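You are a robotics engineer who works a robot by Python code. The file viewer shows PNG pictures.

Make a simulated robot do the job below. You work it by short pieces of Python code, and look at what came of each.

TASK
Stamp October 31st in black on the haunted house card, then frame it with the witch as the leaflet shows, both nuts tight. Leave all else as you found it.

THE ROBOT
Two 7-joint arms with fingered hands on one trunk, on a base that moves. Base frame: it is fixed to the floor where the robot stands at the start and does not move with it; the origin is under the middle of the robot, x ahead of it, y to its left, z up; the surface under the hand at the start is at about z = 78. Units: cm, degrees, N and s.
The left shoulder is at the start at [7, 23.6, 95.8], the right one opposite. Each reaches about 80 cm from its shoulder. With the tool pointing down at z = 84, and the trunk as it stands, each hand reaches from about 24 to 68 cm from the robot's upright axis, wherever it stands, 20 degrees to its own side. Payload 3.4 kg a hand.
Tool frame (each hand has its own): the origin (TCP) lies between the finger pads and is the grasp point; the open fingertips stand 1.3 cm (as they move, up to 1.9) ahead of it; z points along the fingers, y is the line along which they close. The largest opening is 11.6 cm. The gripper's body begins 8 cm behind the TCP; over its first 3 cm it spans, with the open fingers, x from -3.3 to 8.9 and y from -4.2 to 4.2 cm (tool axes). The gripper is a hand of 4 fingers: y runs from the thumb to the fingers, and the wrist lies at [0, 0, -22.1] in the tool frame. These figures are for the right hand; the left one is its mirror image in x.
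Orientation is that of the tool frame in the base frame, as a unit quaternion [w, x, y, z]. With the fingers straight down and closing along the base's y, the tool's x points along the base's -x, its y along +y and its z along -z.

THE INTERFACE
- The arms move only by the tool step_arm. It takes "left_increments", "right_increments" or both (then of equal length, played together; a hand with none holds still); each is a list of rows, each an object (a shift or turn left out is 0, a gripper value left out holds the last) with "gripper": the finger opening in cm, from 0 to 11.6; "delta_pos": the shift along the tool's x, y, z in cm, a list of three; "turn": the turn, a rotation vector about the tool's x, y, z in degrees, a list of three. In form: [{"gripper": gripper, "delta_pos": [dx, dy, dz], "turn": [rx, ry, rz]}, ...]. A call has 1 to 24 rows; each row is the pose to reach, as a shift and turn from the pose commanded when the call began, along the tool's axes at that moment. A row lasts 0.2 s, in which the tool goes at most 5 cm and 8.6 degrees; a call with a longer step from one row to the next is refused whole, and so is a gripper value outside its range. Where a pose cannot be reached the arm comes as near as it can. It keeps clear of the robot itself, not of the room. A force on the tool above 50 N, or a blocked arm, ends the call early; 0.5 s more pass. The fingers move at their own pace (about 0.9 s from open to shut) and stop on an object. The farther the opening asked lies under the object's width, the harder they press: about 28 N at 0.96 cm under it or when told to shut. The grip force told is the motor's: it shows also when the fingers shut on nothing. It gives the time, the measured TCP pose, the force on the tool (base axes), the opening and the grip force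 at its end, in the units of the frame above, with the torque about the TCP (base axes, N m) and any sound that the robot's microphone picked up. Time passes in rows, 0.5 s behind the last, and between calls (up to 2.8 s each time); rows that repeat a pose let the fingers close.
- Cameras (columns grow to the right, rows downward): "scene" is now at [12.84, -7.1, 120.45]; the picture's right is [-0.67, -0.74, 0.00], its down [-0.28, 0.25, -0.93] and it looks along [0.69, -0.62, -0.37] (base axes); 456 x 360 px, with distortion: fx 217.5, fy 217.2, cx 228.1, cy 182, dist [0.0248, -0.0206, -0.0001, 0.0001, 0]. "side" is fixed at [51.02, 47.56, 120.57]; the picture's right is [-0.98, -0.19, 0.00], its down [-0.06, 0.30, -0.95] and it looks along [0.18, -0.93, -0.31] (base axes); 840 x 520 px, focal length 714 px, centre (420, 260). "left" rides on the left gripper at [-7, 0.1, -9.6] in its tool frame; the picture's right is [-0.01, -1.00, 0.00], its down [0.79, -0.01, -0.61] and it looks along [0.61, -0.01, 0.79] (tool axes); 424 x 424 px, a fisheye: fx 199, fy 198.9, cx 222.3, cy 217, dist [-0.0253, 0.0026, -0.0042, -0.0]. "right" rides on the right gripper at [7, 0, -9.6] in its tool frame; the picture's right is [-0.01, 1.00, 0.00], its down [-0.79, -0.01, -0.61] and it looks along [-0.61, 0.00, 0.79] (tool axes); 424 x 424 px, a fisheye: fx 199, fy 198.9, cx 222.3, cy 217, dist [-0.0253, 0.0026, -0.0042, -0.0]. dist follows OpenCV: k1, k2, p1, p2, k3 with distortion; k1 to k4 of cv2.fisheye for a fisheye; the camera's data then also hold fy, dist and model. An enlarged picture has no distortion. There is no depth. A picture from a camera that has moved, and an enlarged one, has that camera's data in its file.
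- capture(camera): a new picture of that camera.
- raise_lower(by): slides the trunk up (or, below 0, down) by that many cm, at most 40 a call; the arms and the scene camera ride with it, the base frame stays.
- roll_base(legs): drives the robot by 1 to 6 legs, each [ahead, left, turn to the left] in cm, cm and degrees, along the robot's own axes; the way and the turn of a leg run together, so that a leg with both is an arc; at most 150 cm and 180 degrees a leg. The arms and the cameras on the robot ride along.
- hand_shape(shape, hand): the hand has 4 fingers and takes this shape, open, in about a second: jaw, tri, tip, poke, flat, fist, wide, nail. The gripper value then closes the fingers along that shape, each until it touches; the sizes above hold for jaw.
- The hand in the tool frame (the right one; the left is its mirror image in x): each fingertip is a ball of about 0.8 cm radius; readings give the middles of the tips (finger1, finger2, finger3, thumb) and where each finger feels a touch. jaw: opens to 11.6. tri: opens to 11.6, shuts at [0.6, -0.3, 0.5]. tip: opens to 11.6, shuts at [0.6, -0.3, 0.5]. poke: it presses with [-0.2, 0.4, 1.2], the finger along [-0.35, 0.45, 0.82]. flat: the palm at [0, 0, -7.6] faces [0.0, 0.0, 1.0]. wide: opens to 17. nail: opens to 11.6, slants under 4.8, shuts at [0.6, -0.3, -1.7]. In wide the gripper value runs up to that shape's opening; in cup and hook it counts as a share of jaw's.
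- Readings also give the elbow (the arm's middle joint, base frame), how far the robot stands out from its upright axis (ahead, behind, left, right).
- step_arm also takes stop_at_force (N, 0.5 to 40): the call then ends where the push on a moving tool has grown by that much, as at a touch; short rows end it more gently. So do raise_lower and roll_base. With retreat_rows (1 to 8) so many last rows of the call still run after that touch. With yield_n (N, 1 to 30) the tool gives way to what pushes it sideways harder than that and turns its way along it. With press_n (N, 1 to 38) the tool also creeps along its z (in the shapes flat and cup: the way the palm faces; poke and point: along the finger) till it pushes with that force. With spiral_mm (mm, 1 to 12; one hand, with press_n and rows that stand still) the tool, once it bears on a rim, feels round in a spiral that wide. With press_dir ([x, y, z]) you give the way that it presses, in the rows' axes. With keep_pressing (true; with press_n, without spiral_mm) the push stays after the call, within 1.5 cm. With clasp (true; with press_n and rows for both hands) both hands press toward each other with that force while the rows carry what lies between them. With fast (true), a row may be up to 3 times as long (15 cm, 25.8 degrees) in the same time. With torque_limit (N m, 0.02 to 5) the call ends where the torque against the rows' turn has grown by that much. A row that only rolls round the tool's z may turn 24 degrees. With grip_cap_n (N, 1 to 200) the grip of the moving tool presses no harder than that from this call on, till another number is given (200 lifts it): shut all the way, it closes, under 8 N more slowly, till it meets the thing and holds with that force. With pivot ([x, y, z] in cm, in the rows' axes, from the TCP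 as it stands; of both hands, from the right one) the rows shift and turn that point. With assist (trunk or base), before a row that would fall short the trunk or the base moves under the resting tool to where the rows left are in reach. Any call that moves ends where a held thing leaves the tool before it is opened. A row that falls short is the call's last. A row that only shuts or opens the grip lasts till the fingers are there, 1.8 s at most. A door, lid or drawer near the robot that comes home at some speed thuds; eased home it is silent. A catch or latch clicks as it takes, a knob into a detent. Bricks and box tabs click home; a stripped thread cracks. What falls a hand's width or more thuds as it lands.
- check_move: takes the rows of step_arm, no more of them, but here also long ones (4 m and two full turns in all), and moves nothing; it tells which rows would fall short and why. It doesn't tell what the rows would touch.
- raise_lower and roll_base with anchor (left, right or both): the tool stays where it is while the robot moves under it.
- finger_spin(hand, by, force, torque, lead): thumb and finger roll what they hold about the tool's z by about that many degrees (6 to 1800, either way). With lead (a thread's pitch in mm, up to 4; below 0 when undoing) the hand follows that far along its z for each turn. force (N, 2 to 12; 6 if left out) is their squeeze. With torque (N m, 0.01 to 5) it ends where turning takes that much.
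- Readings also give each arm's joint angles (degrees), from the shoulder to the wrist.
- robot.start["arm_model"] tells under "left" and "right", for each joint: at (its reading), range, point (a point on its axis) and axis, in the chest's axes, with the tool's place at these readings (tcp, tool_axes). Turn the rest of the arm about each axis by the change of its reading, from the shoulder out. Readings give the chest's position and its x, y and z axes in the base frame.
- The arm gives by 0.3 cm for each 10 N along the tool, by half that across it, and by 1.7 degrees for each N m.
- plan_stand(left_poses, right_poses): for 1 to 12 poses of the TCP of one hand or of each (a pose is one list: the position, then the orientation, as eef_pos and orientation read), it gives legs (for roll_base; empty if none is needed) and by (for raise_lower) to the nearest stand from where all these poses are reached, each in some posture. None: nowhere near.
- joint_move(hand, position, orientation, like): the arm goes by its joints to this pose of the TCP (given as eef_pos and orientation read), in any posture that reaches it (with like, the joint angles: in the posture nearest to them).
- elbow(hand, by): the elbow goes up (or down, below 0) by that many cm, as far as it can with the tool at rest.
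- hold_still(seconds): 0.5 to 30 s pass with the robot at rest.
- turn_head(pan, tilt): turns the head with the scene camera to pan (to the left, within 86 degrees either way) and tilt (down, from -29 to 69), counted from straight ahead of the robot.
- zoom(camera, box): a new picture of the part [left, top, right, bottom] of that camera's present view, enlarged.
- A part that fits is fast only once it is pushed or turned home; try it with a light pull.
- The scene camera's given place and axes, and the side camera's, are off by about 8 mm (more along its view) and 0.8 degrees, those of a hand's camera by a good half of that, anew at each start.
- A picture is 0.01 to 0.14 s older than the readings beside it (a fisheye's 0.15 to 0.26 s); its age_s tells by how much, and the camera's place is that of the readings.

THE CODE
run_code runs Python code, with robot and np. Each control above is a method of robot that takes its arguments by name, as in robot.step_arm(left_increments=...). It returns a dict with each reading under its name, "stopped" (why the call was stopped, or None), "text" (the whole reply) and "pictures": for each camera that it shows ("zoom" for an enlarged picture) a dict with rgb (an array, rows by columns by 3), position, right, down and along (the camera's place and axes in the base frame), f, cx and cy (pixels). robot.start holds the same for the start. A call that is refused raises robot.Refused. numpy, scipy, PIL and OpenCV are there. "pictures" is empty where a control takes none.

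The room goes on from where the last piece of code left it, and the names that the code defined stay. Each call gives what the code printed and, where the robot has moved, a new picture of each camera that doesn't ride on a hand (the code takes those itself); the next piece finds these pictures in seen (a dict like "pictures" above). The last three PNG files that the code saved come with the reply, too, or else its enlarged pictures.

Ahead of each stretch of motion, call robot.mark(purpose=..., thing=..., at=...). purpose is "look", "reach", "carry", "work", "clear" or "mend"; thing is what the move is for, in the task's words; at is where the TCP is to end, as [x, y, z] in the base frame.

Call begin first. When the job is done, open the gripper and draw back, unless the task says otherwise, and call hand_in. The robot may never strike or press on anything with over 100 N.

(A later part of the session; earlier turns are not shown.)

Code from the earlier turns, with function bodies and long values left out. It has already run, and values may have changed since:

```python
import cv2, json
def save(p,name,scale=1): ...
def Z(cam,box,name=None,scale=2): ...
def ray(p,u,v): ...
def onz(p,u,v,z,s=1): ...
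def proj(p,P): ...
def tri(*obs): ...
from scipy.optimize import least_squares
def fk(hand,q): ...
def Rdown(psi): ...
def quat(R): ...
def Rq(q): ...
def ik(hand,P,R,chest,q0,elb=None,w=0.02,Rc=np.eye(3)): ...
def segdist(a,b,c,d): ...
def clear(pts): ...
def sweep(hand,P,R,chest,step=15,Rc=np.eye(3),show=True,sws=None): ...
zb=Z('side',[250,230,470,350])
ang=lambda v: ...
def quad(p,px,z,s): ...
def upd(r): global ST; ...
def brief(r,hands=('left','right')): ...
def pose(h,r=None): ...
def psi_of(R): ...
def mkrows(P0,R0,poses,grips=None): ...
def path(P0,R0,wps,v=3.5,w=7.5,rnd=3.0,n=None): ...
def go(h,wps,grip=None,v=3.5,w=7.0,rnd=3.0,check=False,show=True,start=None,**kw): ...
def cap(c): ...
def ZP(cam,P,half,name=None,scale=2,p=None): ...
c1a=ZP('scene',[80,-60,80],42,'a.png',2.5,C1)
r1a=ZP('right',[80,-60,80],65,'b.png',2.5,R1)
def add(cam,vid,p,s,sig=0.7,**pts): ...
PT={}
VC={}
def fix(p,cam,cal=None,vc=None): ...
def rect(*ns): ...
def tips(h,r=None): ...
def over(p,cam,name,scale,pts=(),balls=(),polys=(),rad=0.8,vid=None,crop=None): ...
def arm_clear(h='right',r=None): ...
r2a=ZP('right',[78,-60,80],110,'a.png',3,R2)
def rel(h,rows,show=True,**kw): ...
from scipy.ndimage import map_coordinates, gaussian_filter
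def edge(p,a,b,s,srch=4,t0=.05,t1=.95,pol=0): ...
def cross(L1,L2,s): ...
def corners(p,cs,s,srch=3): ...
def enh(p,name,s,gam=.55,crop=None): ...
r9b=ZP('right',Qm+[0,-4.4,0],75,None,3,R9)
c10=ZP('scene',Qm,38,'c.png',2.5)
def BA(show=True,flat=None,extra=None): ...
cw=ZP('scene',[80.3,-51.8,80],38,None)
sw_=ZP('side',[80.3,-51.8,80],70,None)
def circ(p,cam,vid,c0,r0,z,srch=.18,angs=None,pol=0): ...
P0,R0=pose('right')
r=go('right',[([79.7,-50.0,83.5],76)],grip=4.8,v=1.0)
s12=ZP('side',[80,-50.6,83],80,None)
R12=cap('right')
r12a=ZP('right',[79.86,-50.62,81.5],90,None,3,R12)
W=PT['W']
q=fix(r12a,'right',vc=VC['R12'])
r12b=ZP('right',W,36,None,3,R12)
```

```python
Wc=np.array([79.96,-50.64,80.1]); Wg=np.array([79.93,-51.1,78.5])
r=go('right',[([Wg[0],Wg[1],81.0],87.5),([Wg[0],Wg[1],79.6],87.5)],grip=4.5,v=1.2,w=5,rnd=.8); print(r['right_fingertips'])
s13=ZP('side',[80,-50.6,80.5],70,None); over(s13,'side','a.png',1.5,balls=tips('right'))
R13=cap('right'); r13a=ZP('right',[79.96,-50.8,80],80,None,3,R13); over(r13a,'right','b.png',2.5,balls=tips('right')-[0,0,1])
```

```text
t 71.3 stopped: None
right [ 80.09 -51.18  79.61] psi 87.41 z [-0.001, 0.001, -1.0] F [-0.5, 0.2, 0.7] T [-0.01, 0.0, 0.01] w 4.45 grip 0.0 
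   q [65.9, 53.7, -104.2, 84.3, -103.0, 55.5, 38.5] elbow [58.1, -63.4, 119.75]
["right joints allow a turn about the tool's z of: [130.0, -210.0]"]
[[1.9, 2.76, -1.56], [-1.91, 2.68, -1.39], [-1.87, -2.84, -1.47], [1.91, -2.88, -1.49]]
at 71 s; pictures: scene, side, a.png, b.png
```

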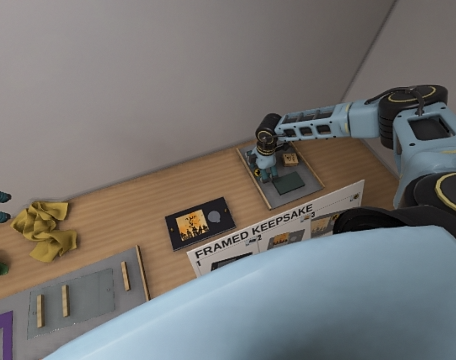

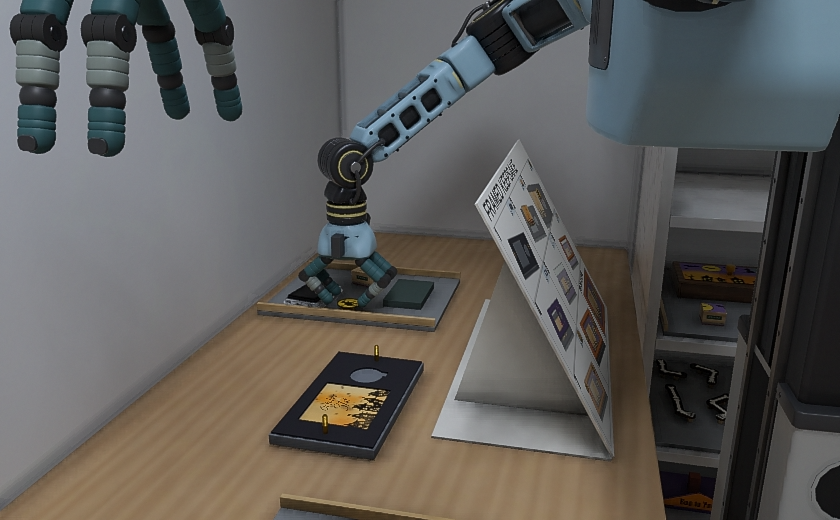

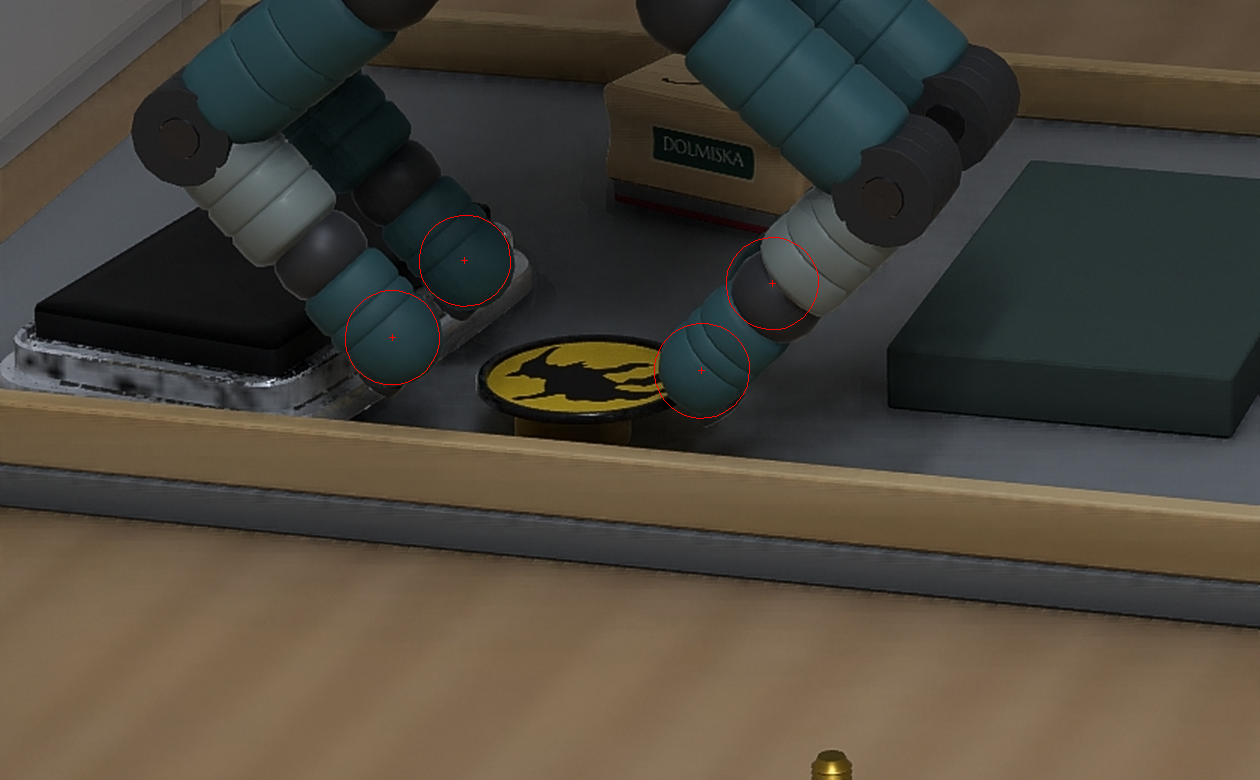

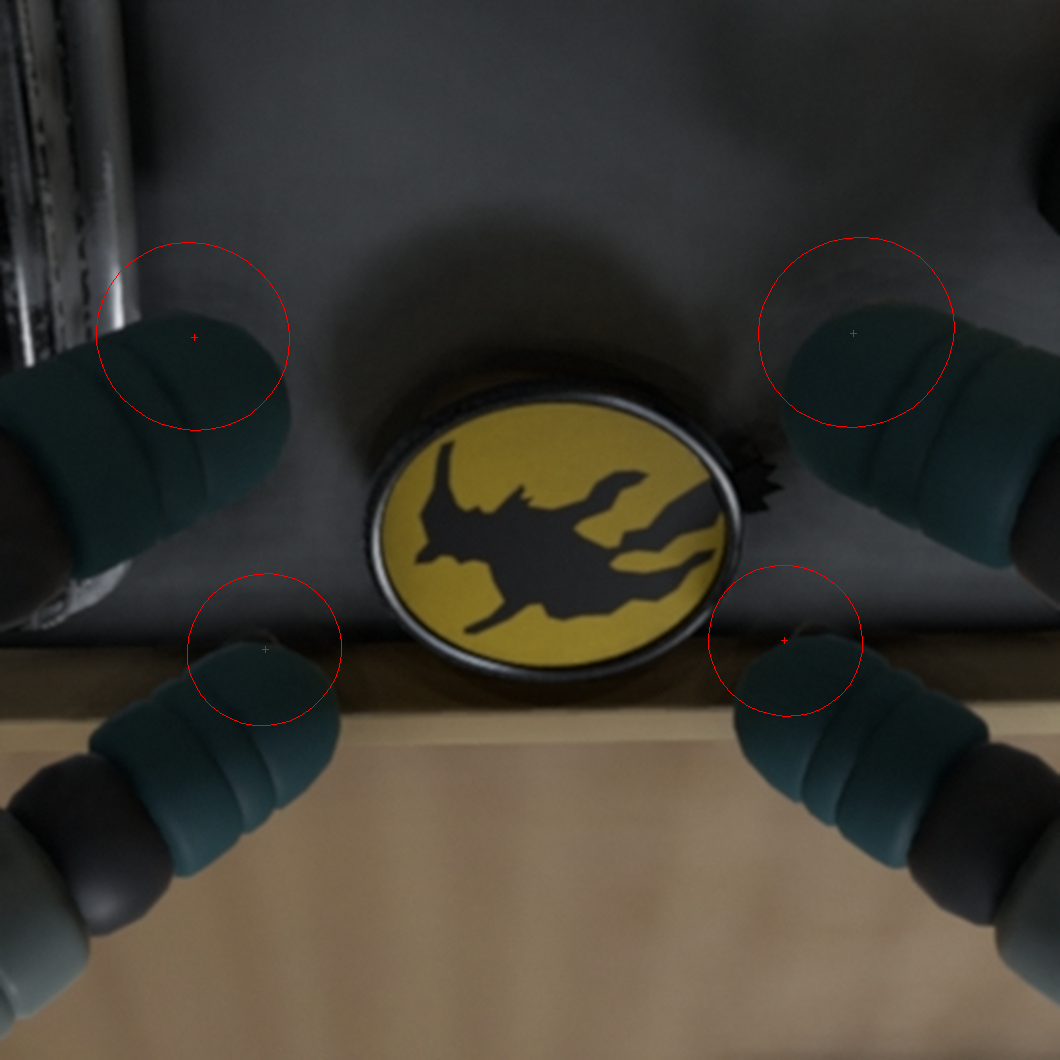

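```python
r=rel('right',[{'delta_pos':[-.05,.17,z]} for z in (.4,.8,1.05,1.2,1.32,1.42)],stop_at_force=2)
print(tips('right'))
s13=ZP('side',[80,-50.6,80.5],70,'a.png',1.5)
R13=cap('right'); r13a=ZP('right',[79.96,-50.8,80],80,None,3,R13); enh(r13a,'b.png',2.5,.7)
```

```text
t 72.8 stopped: None
right [ 79.72 -51.12  78.25] psi 87.41 z [0.001, 0.001, -1.0] F [0.2, 0.7, 0.7] T [-0.02, -0.01, -0.01] w 4.46 grip 0.2 
   q [64.3, 52.6, -104.4, 82.5, -103.4, 53.9, 38.4] elbow [58.6, -63.09, 118.88]
["right joints allow a turn about the tool's z of: [130.0, -210.0]"]
   tips [[1.9, 2.76, -1.56], [-1.91, 2.68, -1.39], [-1.87, -2.84, -1.47], [1.91, -2.88, -1.49]] {'right_touch': [None, [-1.69, 2.65, -0.49], None, [1.86, -2.68, -0.53]]}
[[ 76.87 -52.9   79.8 ]
 [ 77.13 -49.09  79.64]
 [ 82.64 -49.38  79.73]
 [ 82.51 -53.16  79.74]]
at 73 s; pictures: scene, side, a.png, b.png
```

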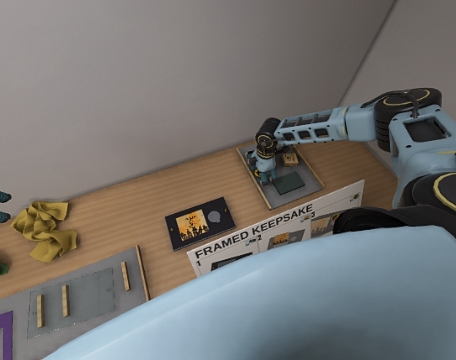

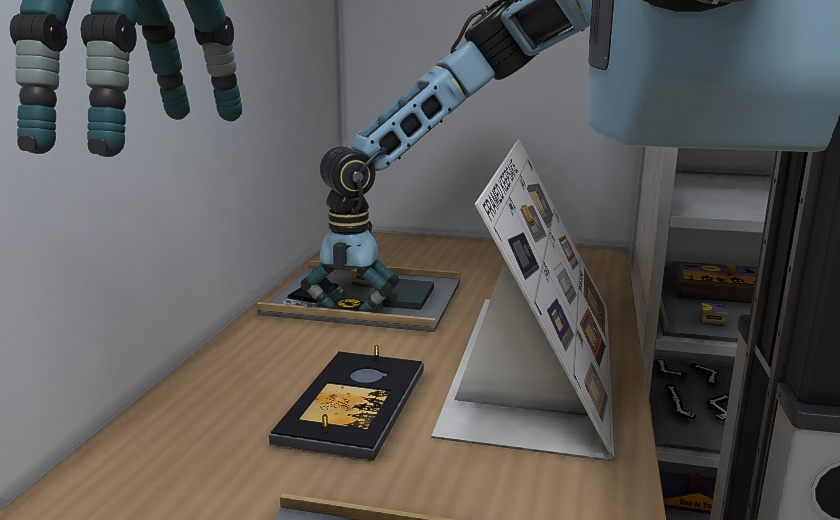

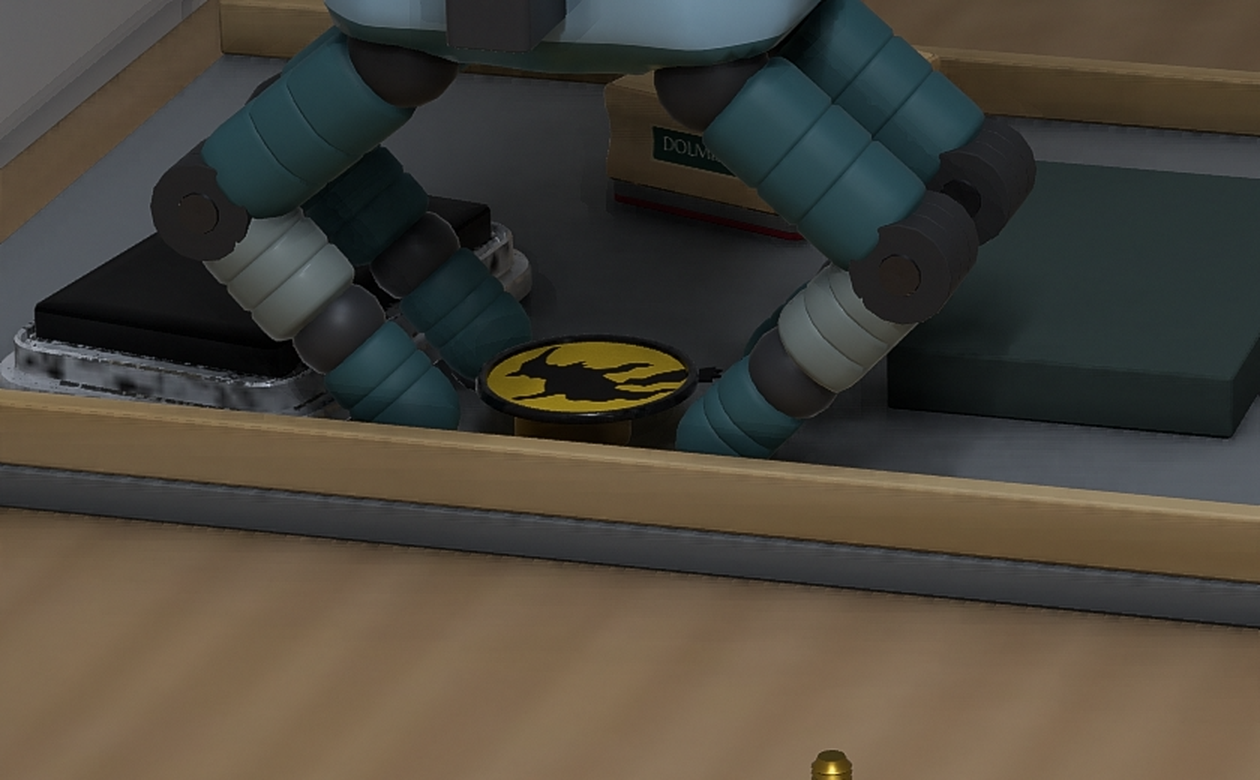

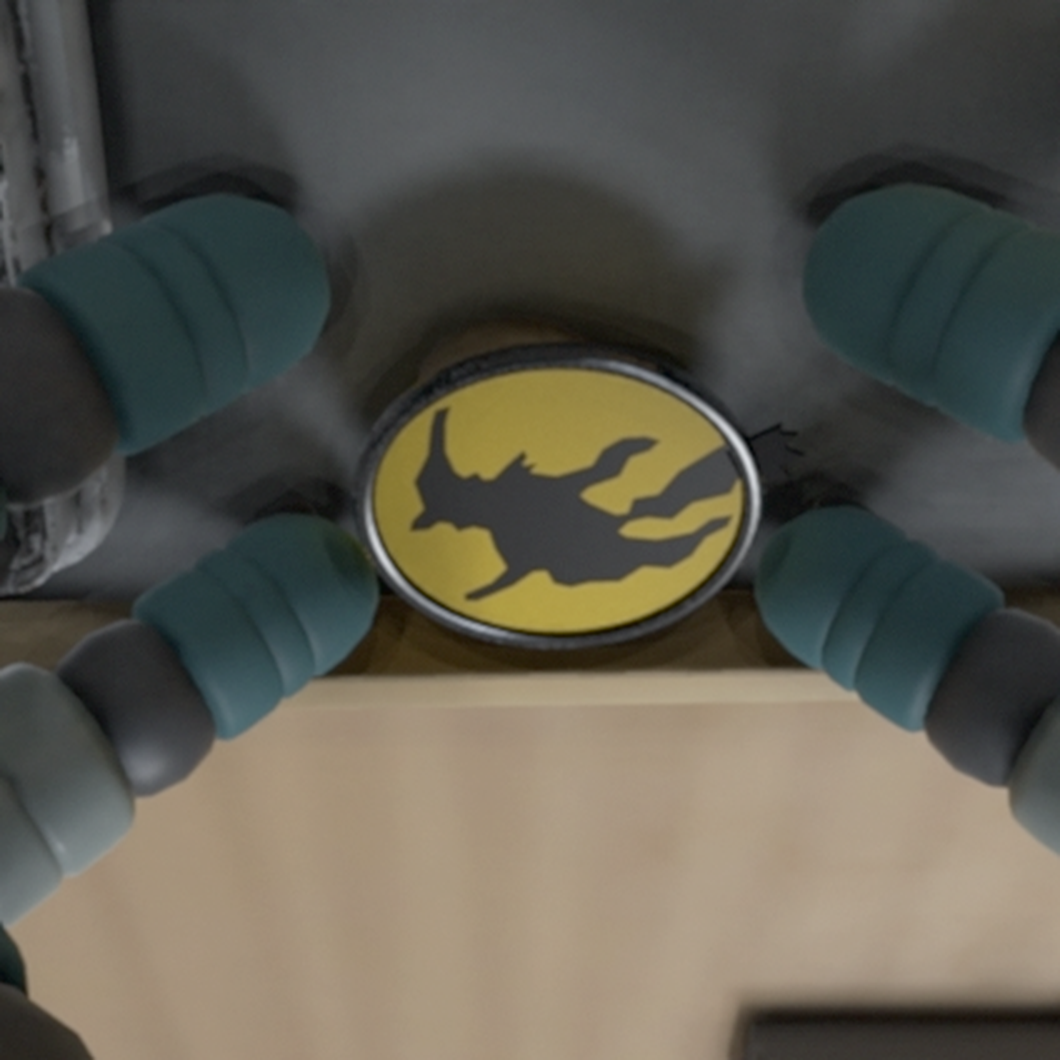

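```python
r=rel('right',[{'gripper':g,'delta_pos':[0,-.04,0]} for g in (3.9,3.4,3.0,2.6,2.15,2.15)],grip_cap_n=3)
print(tips('right'))
s13=ZP('side',[80,-50.6,80.5],70,'a.png',1.5)
R13=cap('right'); r13a=ZP('right',[79.96,-50.8,80],80,None,3,R13); enh(r13a,'b.png',2.5,.7)
```

```text
t 73.8 stopped: stopped in row 2 (right hand): the held thing left the tool; the commanded pose is now the measured one
right [ 79.78 -51.22  78.26] psi 87.41 z [0.001, 0.001, -1.0] F [-0.4, 0.1, 0.2] T [0.04, -0.01, 0.03] w 3.0 grip 3.0 
   q [64.3, 52.4, -104.4, 82.2, -103.3, 53.9, 38.3] elbow [58.34, -63.08, 118.95]
["right joints allow a turn about the tool's z of: [130.0, -210.0]", 'stopped in row 2 (right hand): the held thing left the tool; the commanded pose is now the measured one']
   tips [[1.92, 2.23, -1.71], [-1.88, 2.36, -1.63], [-1.93, -2.32, -1.76], [1.87, -2.41, -1.68]] {}
[[ 77.46 -53.04  79.96]
 [ 77.51 -49.24  79.89]
 [ 82.18 -49.4   80.03]
 [ 82.1  -53.2   79.94]]
at 74 s; pictures: scene, side, a.png, b.png
```

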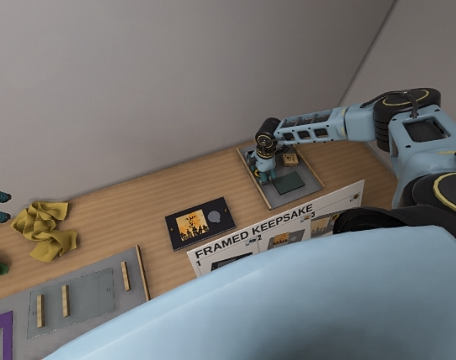

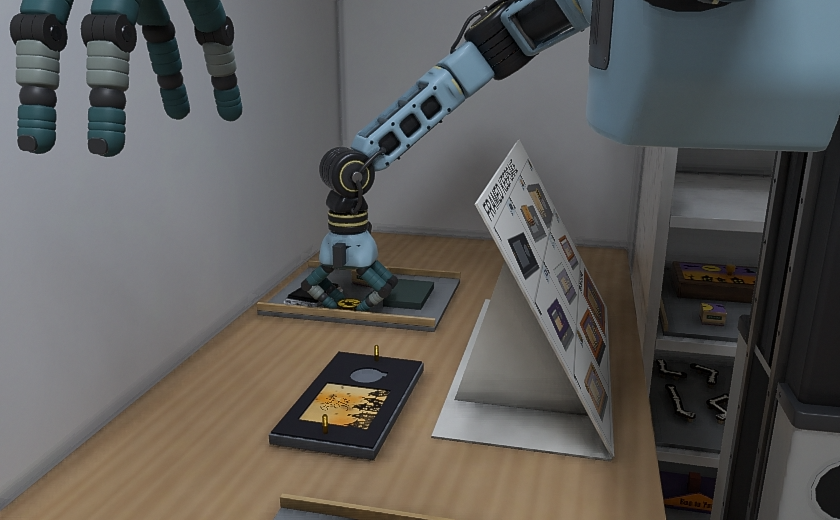

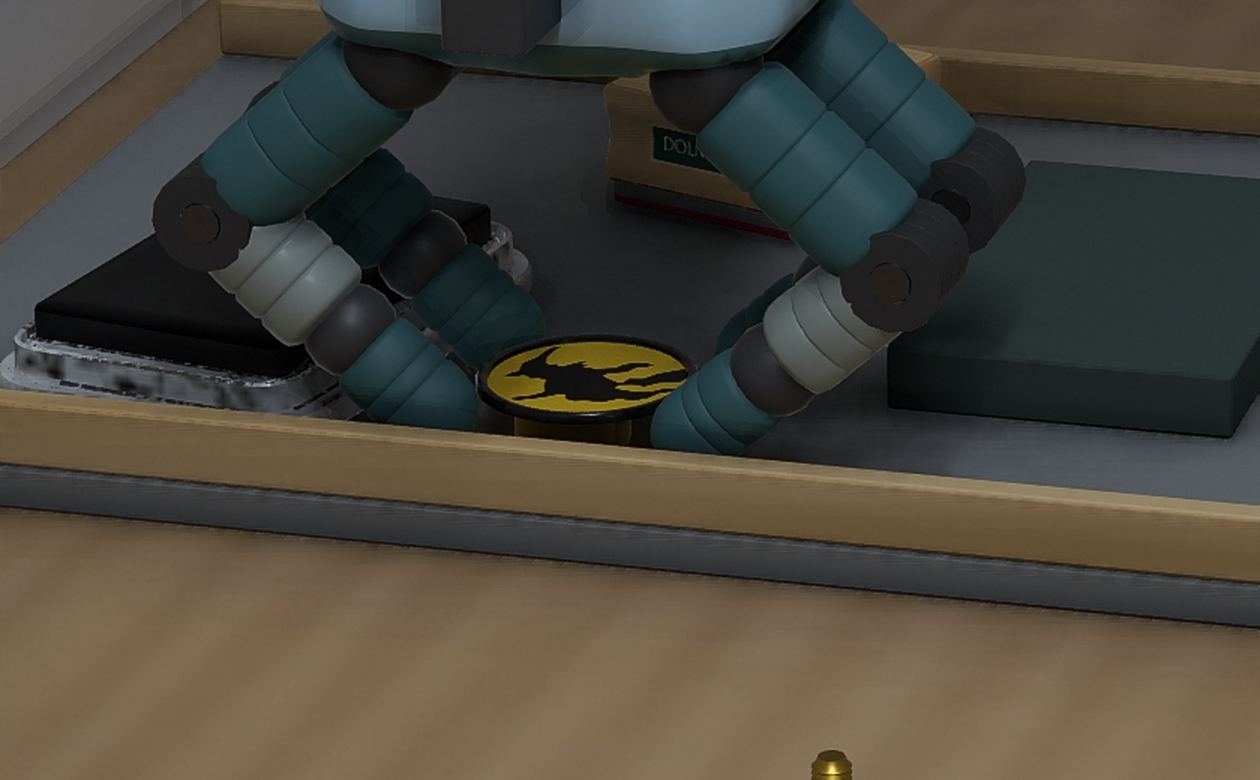

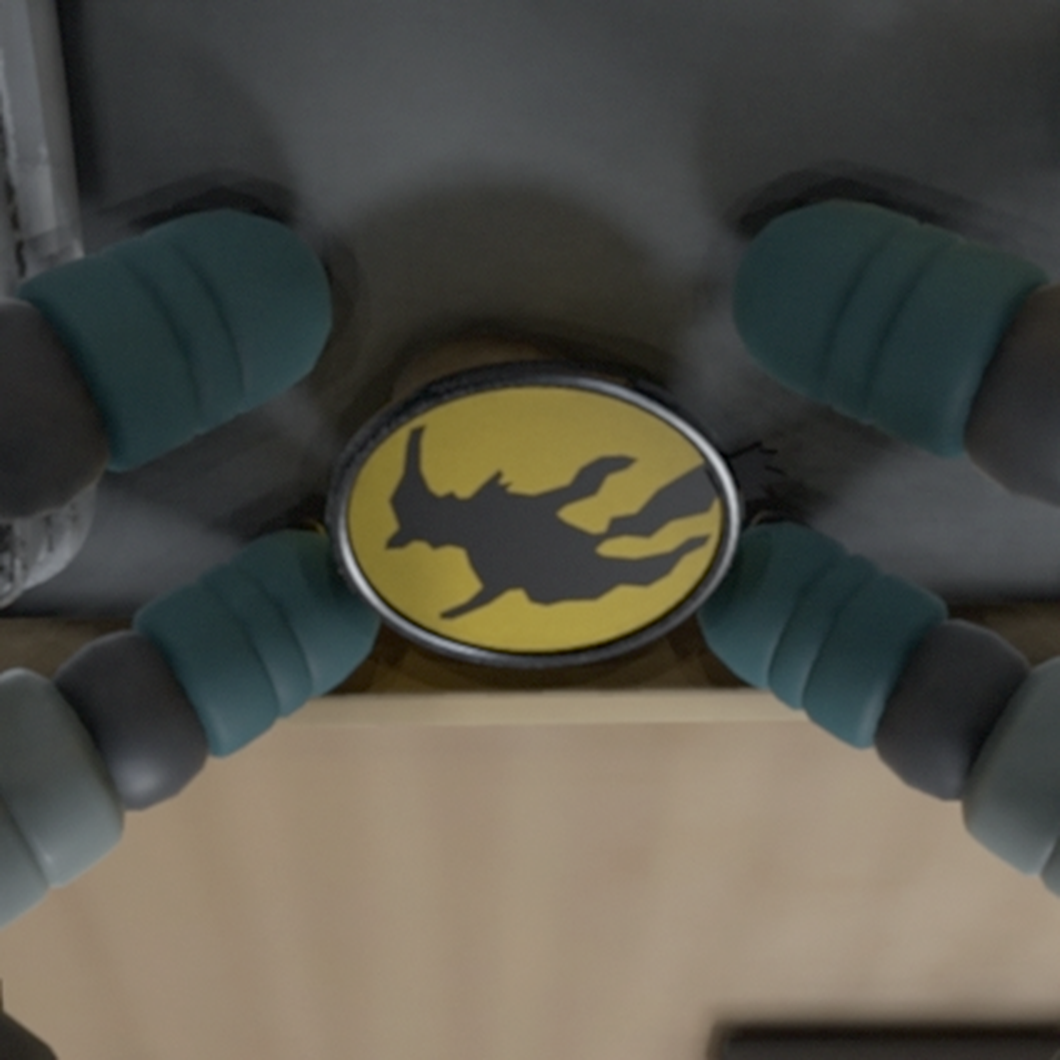

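```python
r=rel('right',[{'delta_pos':[-.05,0,.17],'gripper':3.0},{'delta_pos':[-.05,0,.19],'gripper':3.0},{'delta_pos':[-.05,0,.19],'gripper':2.3},{'delta_pos':[-.05,0,.19],'gripper':1.6},{'delta_pos':[-.05,0,.19],'gripper':1.6}],grip_cap_n=3)
print(tips('right'))
s13=ZP('side',[80,-50.6,80.5],70,'a.png',1.5)
R13=cap('right'); r13a=ZP('right',[79.96,-50.8,80],80,None,3,R13); enh(r13a,'b.png',2.5,.7)
```

```text
t 76.6 stopped: None
right [ 79.88 -51.07  78.18] psi 87.41 z [0.001, 0.001, -1.0] F [0.3, -0.3, 0.3] T [0.02, 0.0, 0.0] w 1.81 grip 2.9 
   q [64.1, 52.2, -104.4, 81.9, -103.3, 53.6, 38.2] elbow [58.44, -62.9, 118.85]
["right joints allow a turn about the tool's z of: [130.0, -210.0]"]
   tips [[1.87, 1.47, -1.81], [-1.9, 1.56, -1.78], [-1.92, -1.64, -1.77], [1.9, -1.71, -1.79]] {}
[[ 78.32 -52.87  79.99]
 [ 78.4  -49.1   79.96]
 [ 81.6  -49.23  79.96]
 [ 81.5  -53.05  79.97]]
at 77 s; pictures: scene, side, a.png, b.png
```

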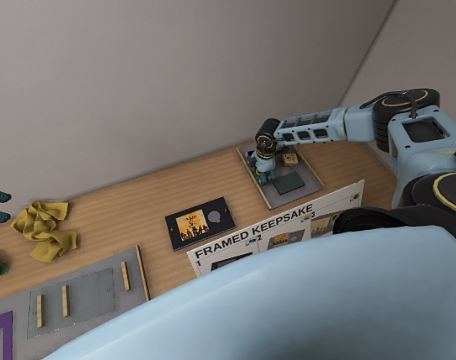

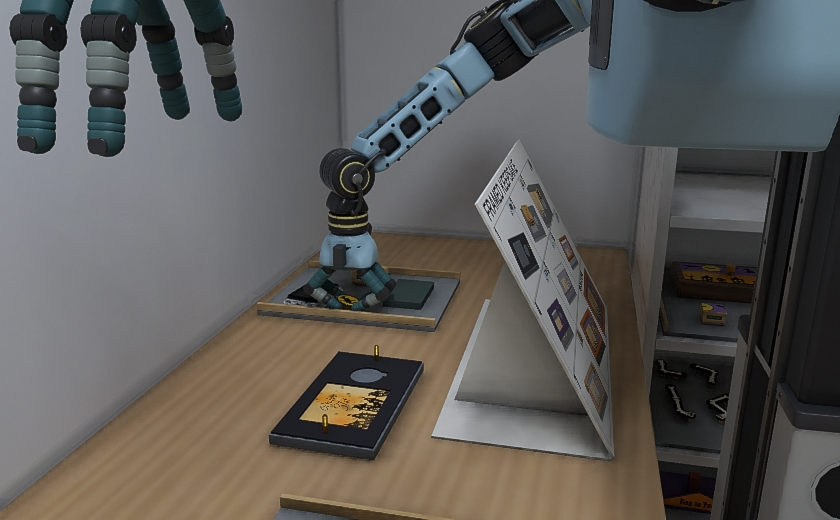

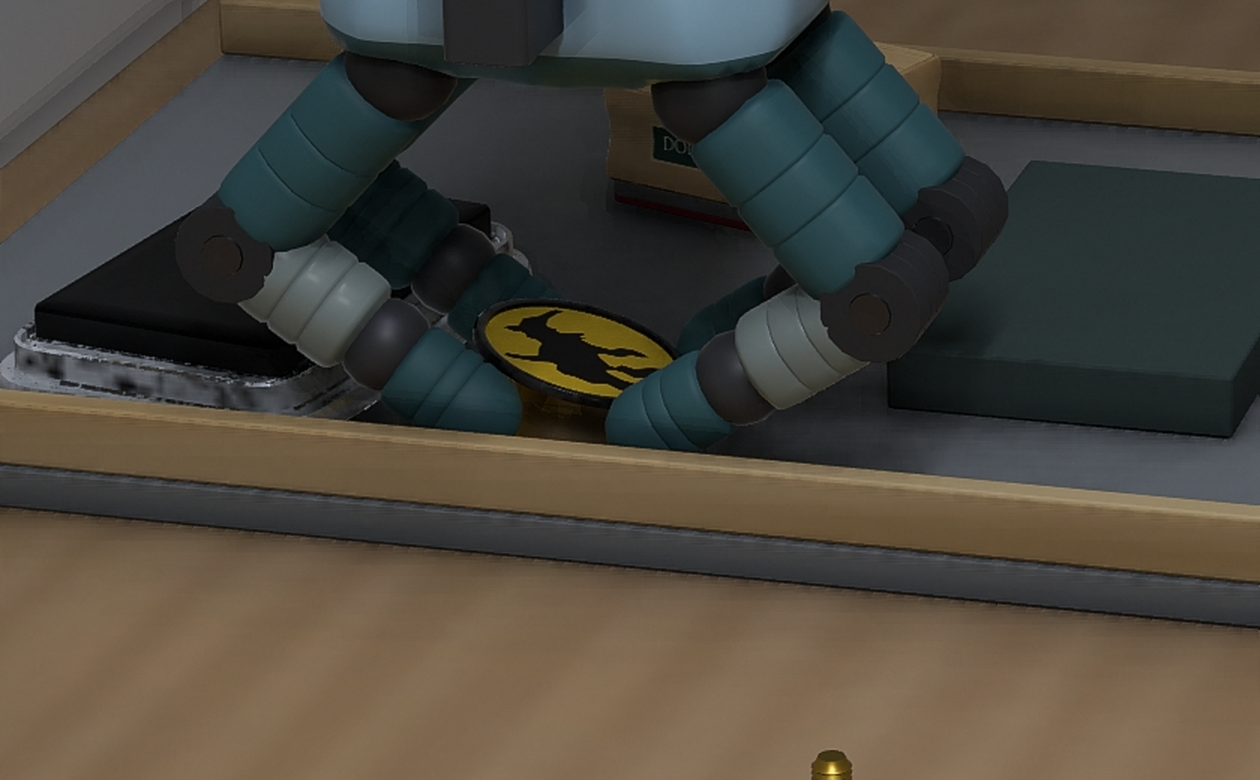

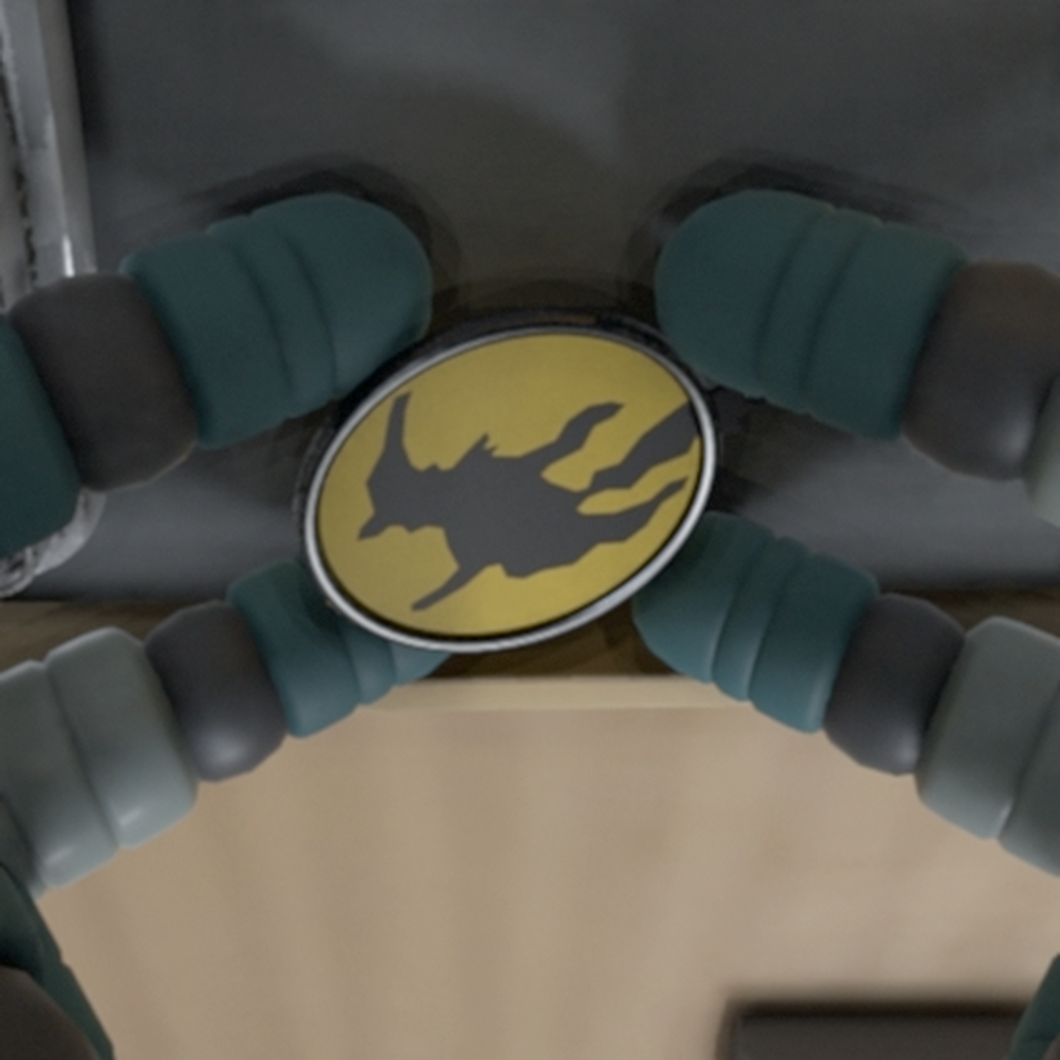

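```python
robot.mark(purpose='mend',thing='witch disc, let it settle and grip anew',at=[79.9,-51.1,78.15])
r=rel('right',[{'gripper':2.2},{'gripper':2.6},{'gripper':3.0}])
print(tips('right'))
s13=ZP('side',[80,-50.6,80.5],70,None); over(s13,'side','a.png',1.5,balls=tips('right'))
R13=cap('right'); r13a=ZP('right',[79.96,-50.8,80],80,None,3,R13); enh(r13a,'b.png',2.5,.7)
print(circ(r13a,'right',None,[80.0,-50.9],1.69,80.1,.5,pol=-1),circ(s13,'side',None,[80.0,-50.9],1.69,80.1,.5,pol=-1))
```

```text
t 77.9 stopped: None
right [ 79.88 -51.07  78.18] psi 87.41 z [0.001, 0.001, -1.0] F [0.2, 0.1, 1.2] T [0.01, -0.01, -0.06] w 2.96 grip 0.0 
   q [64.1, 52.2, -104.4, 81.9, -103.3, 53.6, 38.2] elbow [58.44, -62.9, 118.85]
["right joints allow a turn about the tool's z of: [130.0, -210.0]"]
   tips [[1.83, 2.24, -1.68], [-1.92, 2.28, -1.77], [-1.9, -2.23, -1.66], [1.93, -2.33, -1.71]] {}
[[ 77.56 -52.8   79.85]
 [ 77.69 -49.05  79.95]
 [ 82.19 -49.28  79.85]
 [ 82.12 -53.11  79.89]]
(array([ 80.42, -51.12,   1.74]), 0.056) (array([ 80.28, -51.28,   1.67]), 0.028)
at 78 s; pictures: scene, side, a.png, b.png
```

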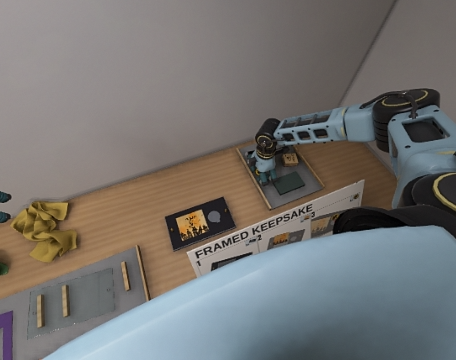

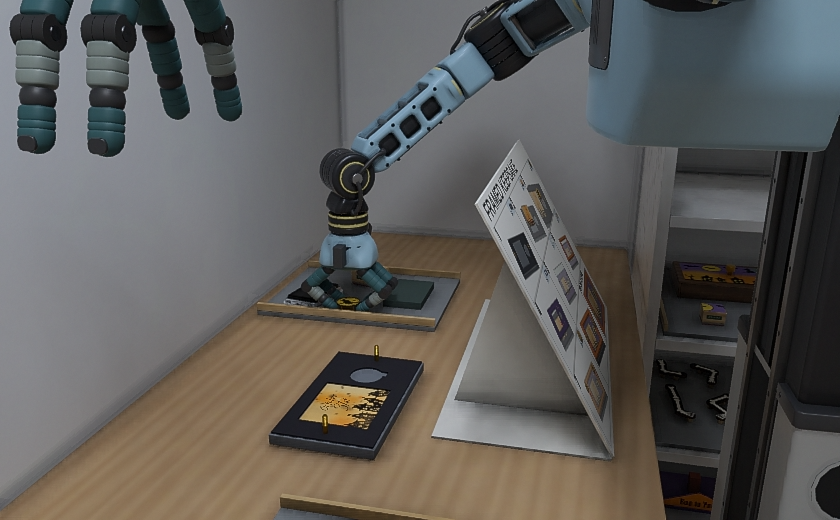

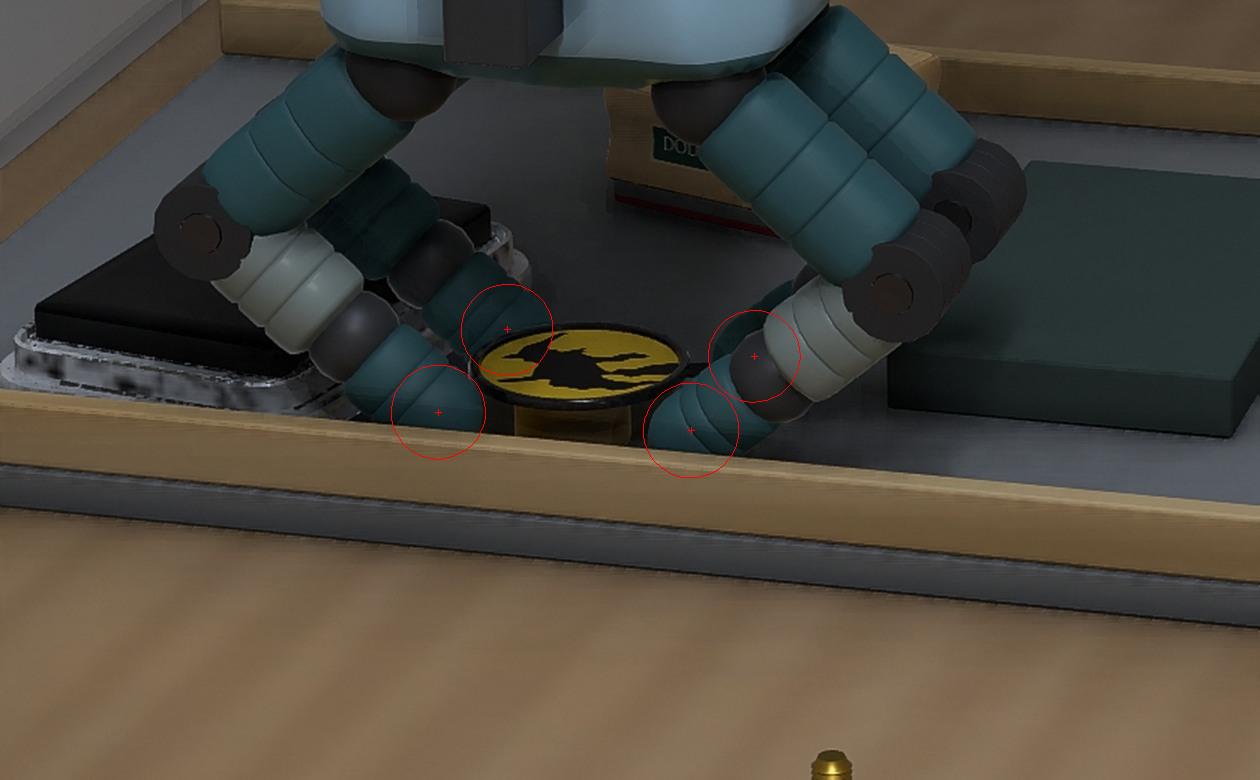

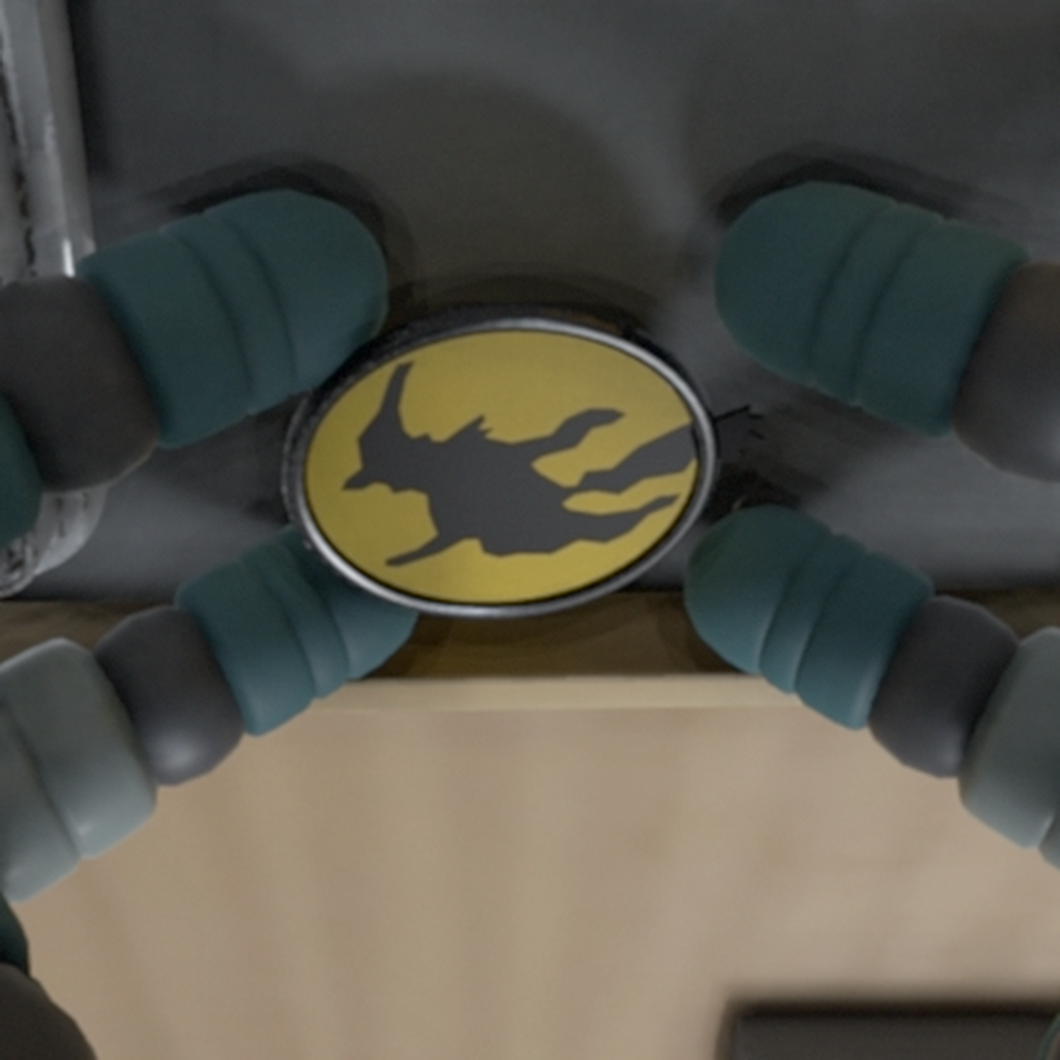

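```python
r=rel('right',[{'delta_pos':[0.03,-.3,0]},{'delta_pos':[0.03,-.3,-.18]},{'delta_pos':[0.03,-.3,-.18]},{'delta_pos':[0.03,-.3,-.18],'gripper':2.4},{'delta_pos':[0.03,-.3,-.18],'gripper':2.4}])
print(tips('right'))
def look_w(c=[80.2,-51.1,80.1]):
    global s13,r13a
    s13=ZP('side',np.array(c)+[0,0,.4],70,None); over(s13,'side','a.png',1.5,balls=tips('right'))
    r13a=ZP('right',c,70,None); enh(r13a,'b.png',2.5,.7)
    print(circ(r13a,'right',None,c,1.69,c[2],.4,pol=-1),circ(s13,'side',None,c,1.69,c[2],.4,pol=-1))
look_w()
```

```text
t 79.6 stopped: None
right [ 80.18 -51.33  78.3 ] psi 87.41 z [0.001, 0.001, -1.0] F [0.9, 0.0, -1.0] T [-0.01, -0.01, -0.05] w 2.4 grip 0.0 
   q [64.2, 52.0, -104.2, 81.3, -102.9, 54.0, 37.7] elbow [58.43, -62.81, 118.77]
["right joints allow a turn about the tool's z of: [130.0, -210.0]"]
   tips [[1.91, 1.97, -1.78], [-1.9, 2.02, -1.81], [-1.9, -2.0, -1.81], [1.89, -1.99, -1.66]] {}
[[ 78.12 -53.15  80.07]
 [ 78.25 -49.34  80.11]
 [ 82.26 -49.52  80.12]
 [ 82.08 -53.31  79.96]]
(array([ 80.18, -51.2 ,   1.81]), 0.027) (array([ 80.3 , -51.3 ,   1.65]), 0.029)
at 80 s; pictures: scene, side, a.png, b.png
```

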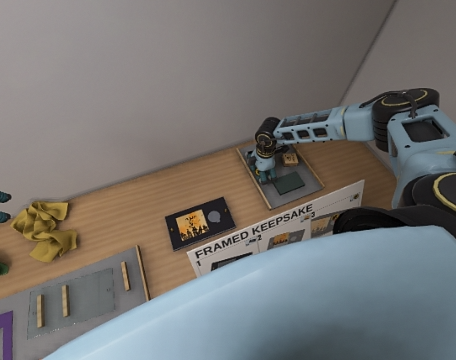

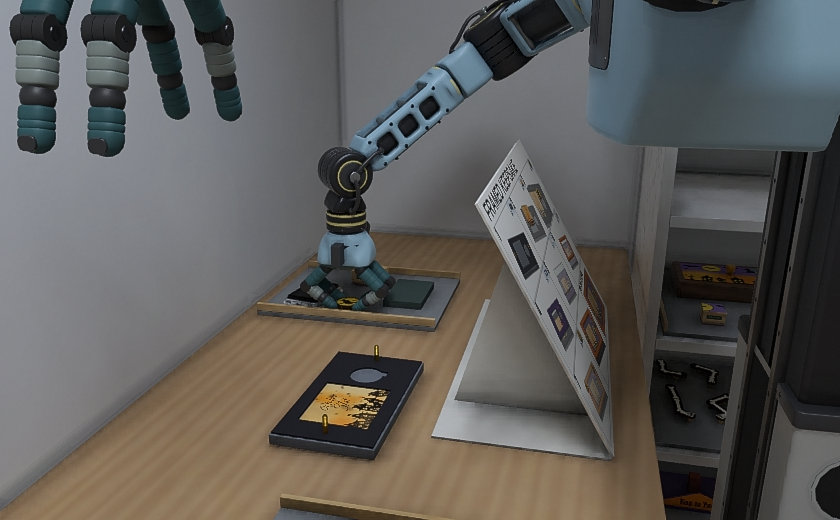

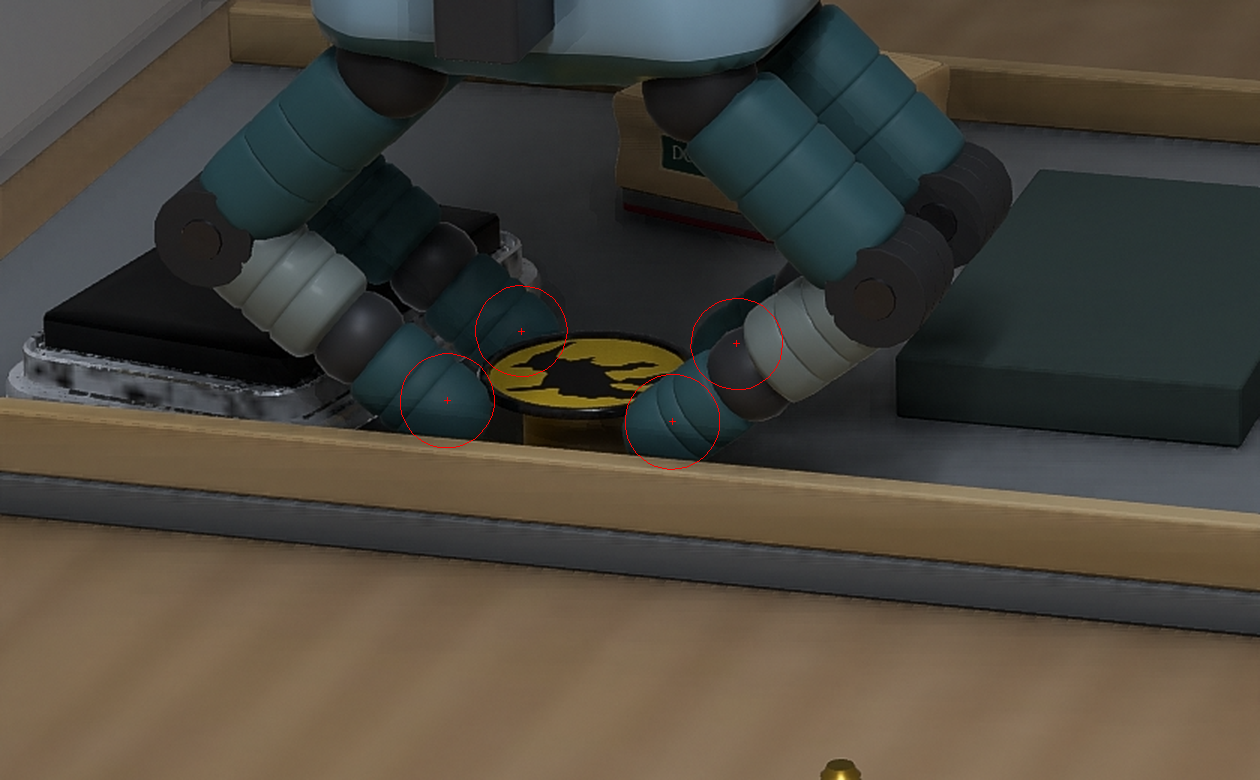

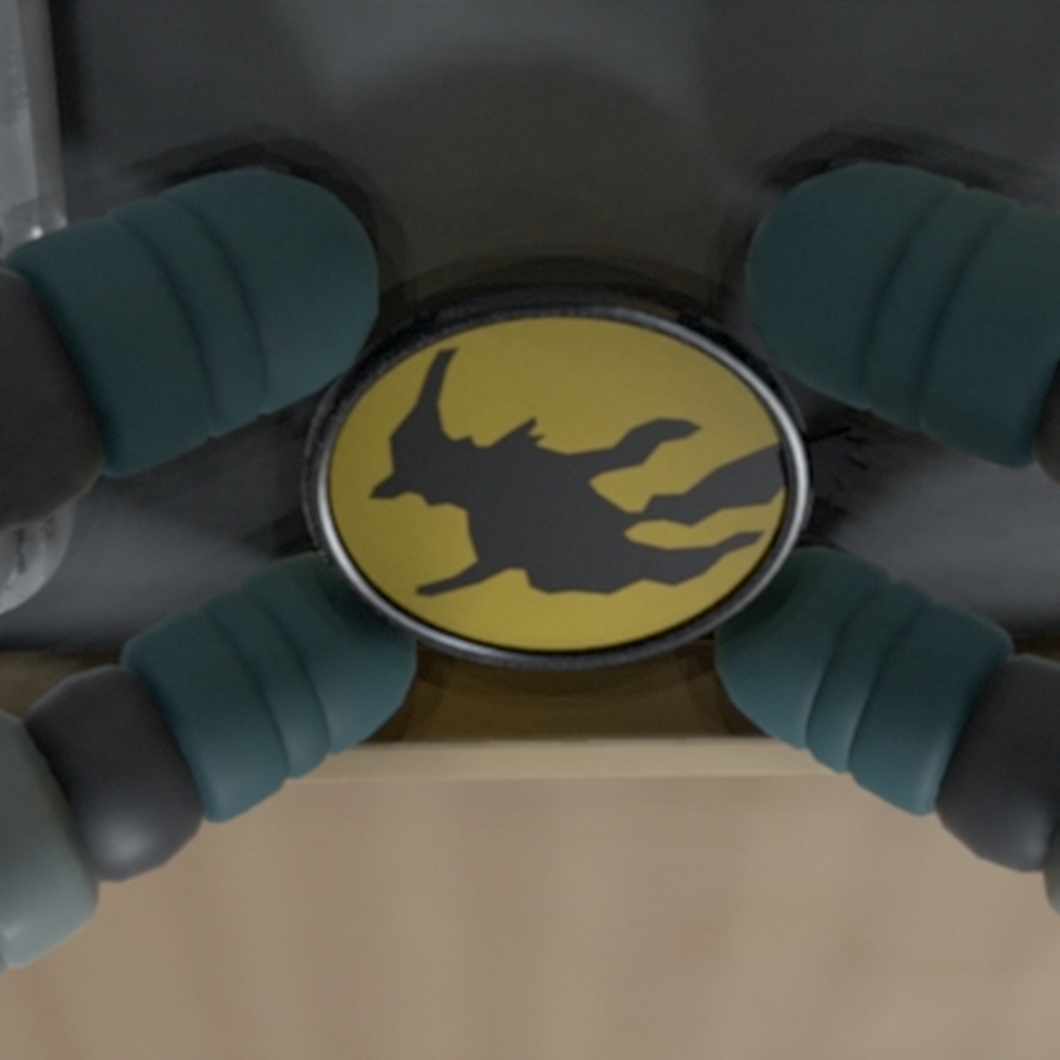

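```python
def yellow_pts(p):
    im=np.array(p['rgb'],float); y=(im[...,0]+im[...,1])/2-im[...,2]; y=gaussian_filter(y,.5)
    up=cv2.resize(y.astype(np.float32),None,fx=4,fy=4,interpolation=cv2.INTER_CUBIC)
    return up
def disc_pts(p,cam,c,vid=None,r0=1.69,srch=.45):
    q=fix(p,cam,vc=VC.get(vid)); im=np.array(p['rgb'],float); y=gaussian_filter((im[...,0]+im[...,1])/2-im[...,2],.5); out=[]
    for a in np.arange(0,360,4):
        rs=np.linspace(r0-srch,r0+srch,121); X=np.c_[c[0]+rs*np.cos(np.radians(a)),c[1]+rs*np.sin(np.radians(a)),np.full(121,c[2])]
        uv=proj(q,X); v=map_coordinates(y,[uv[:,1],uv[:,0]],order=3,mode='nearest'); g=-np.gradient(v); k=np.argmax(g)
        if 3<k<117 and v[max(k-15,0)]>35: out.append(uv[k])
    return q,np.array(out)
def disc_fit(views,c,r=None,tilt=False):
    D=[disc_pts(p,cam,c,vid) for p,cam,vid in views]
    RY=[(q['position'],np.array([ray(q,u,v)[1] for u,v in uv])) for q,uv in D]
    def f(x):
        n=np.array([x[4],x[5],1]) if tilt else np.array([0,0,1.]); e=[]
        for o,d in RY:
            X=o+d*(((x[:3]-o)@n)/(d@n))[:,None]; e.append(np.linalg.norm(X-x[:3],axis=1)-(r or x[3]))
        return np.concatenate(e+[1e-4*(x[3:]-[1.69,0,0])])
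    s=least_squares(f,[*c,1.69,0,0],loss='cauchy',f_scale=.015); return s.x.round(3).tolist(),round(float(np.median(np.abs(s.fun))),3)
print('before',disc_fit([(r12b,'right','R12'),(s12,'side','S'),(cw,'scene',None)],[79.96,-50.64,80.1]))
print('now 2 views',disc_fit([(r13a,'right',None),(s13,'side','S')],[80.25,-51.25,80.1]))
print('now hand only',disc_fit([(r13a,'right',None)],[80.25,-51.25,80.1],r=1.685),disc_fit([(r13a,'right',None)],[80.25,-51.25,80.1],r=1.685,tilt=True))
over(r13a,'right','b.png',2.5,balls=tips('right'))
```

```text
before ([79.955, -50.611, 80.146, 1.694, 0.0, 0.0], 0.012)
now 2 views ([80.23, -51.277, 80.08, 1.704, 0.0, 0.0], 0.01)
now hand only ([80.221, -51.365, 80.171, 1.69, 0.0, 0.0], 0.004) ([80.219, -51.382, 80.191, 1.69, -0.001, 0.006], 0.003)
at 80 s; pictures: b.png
```

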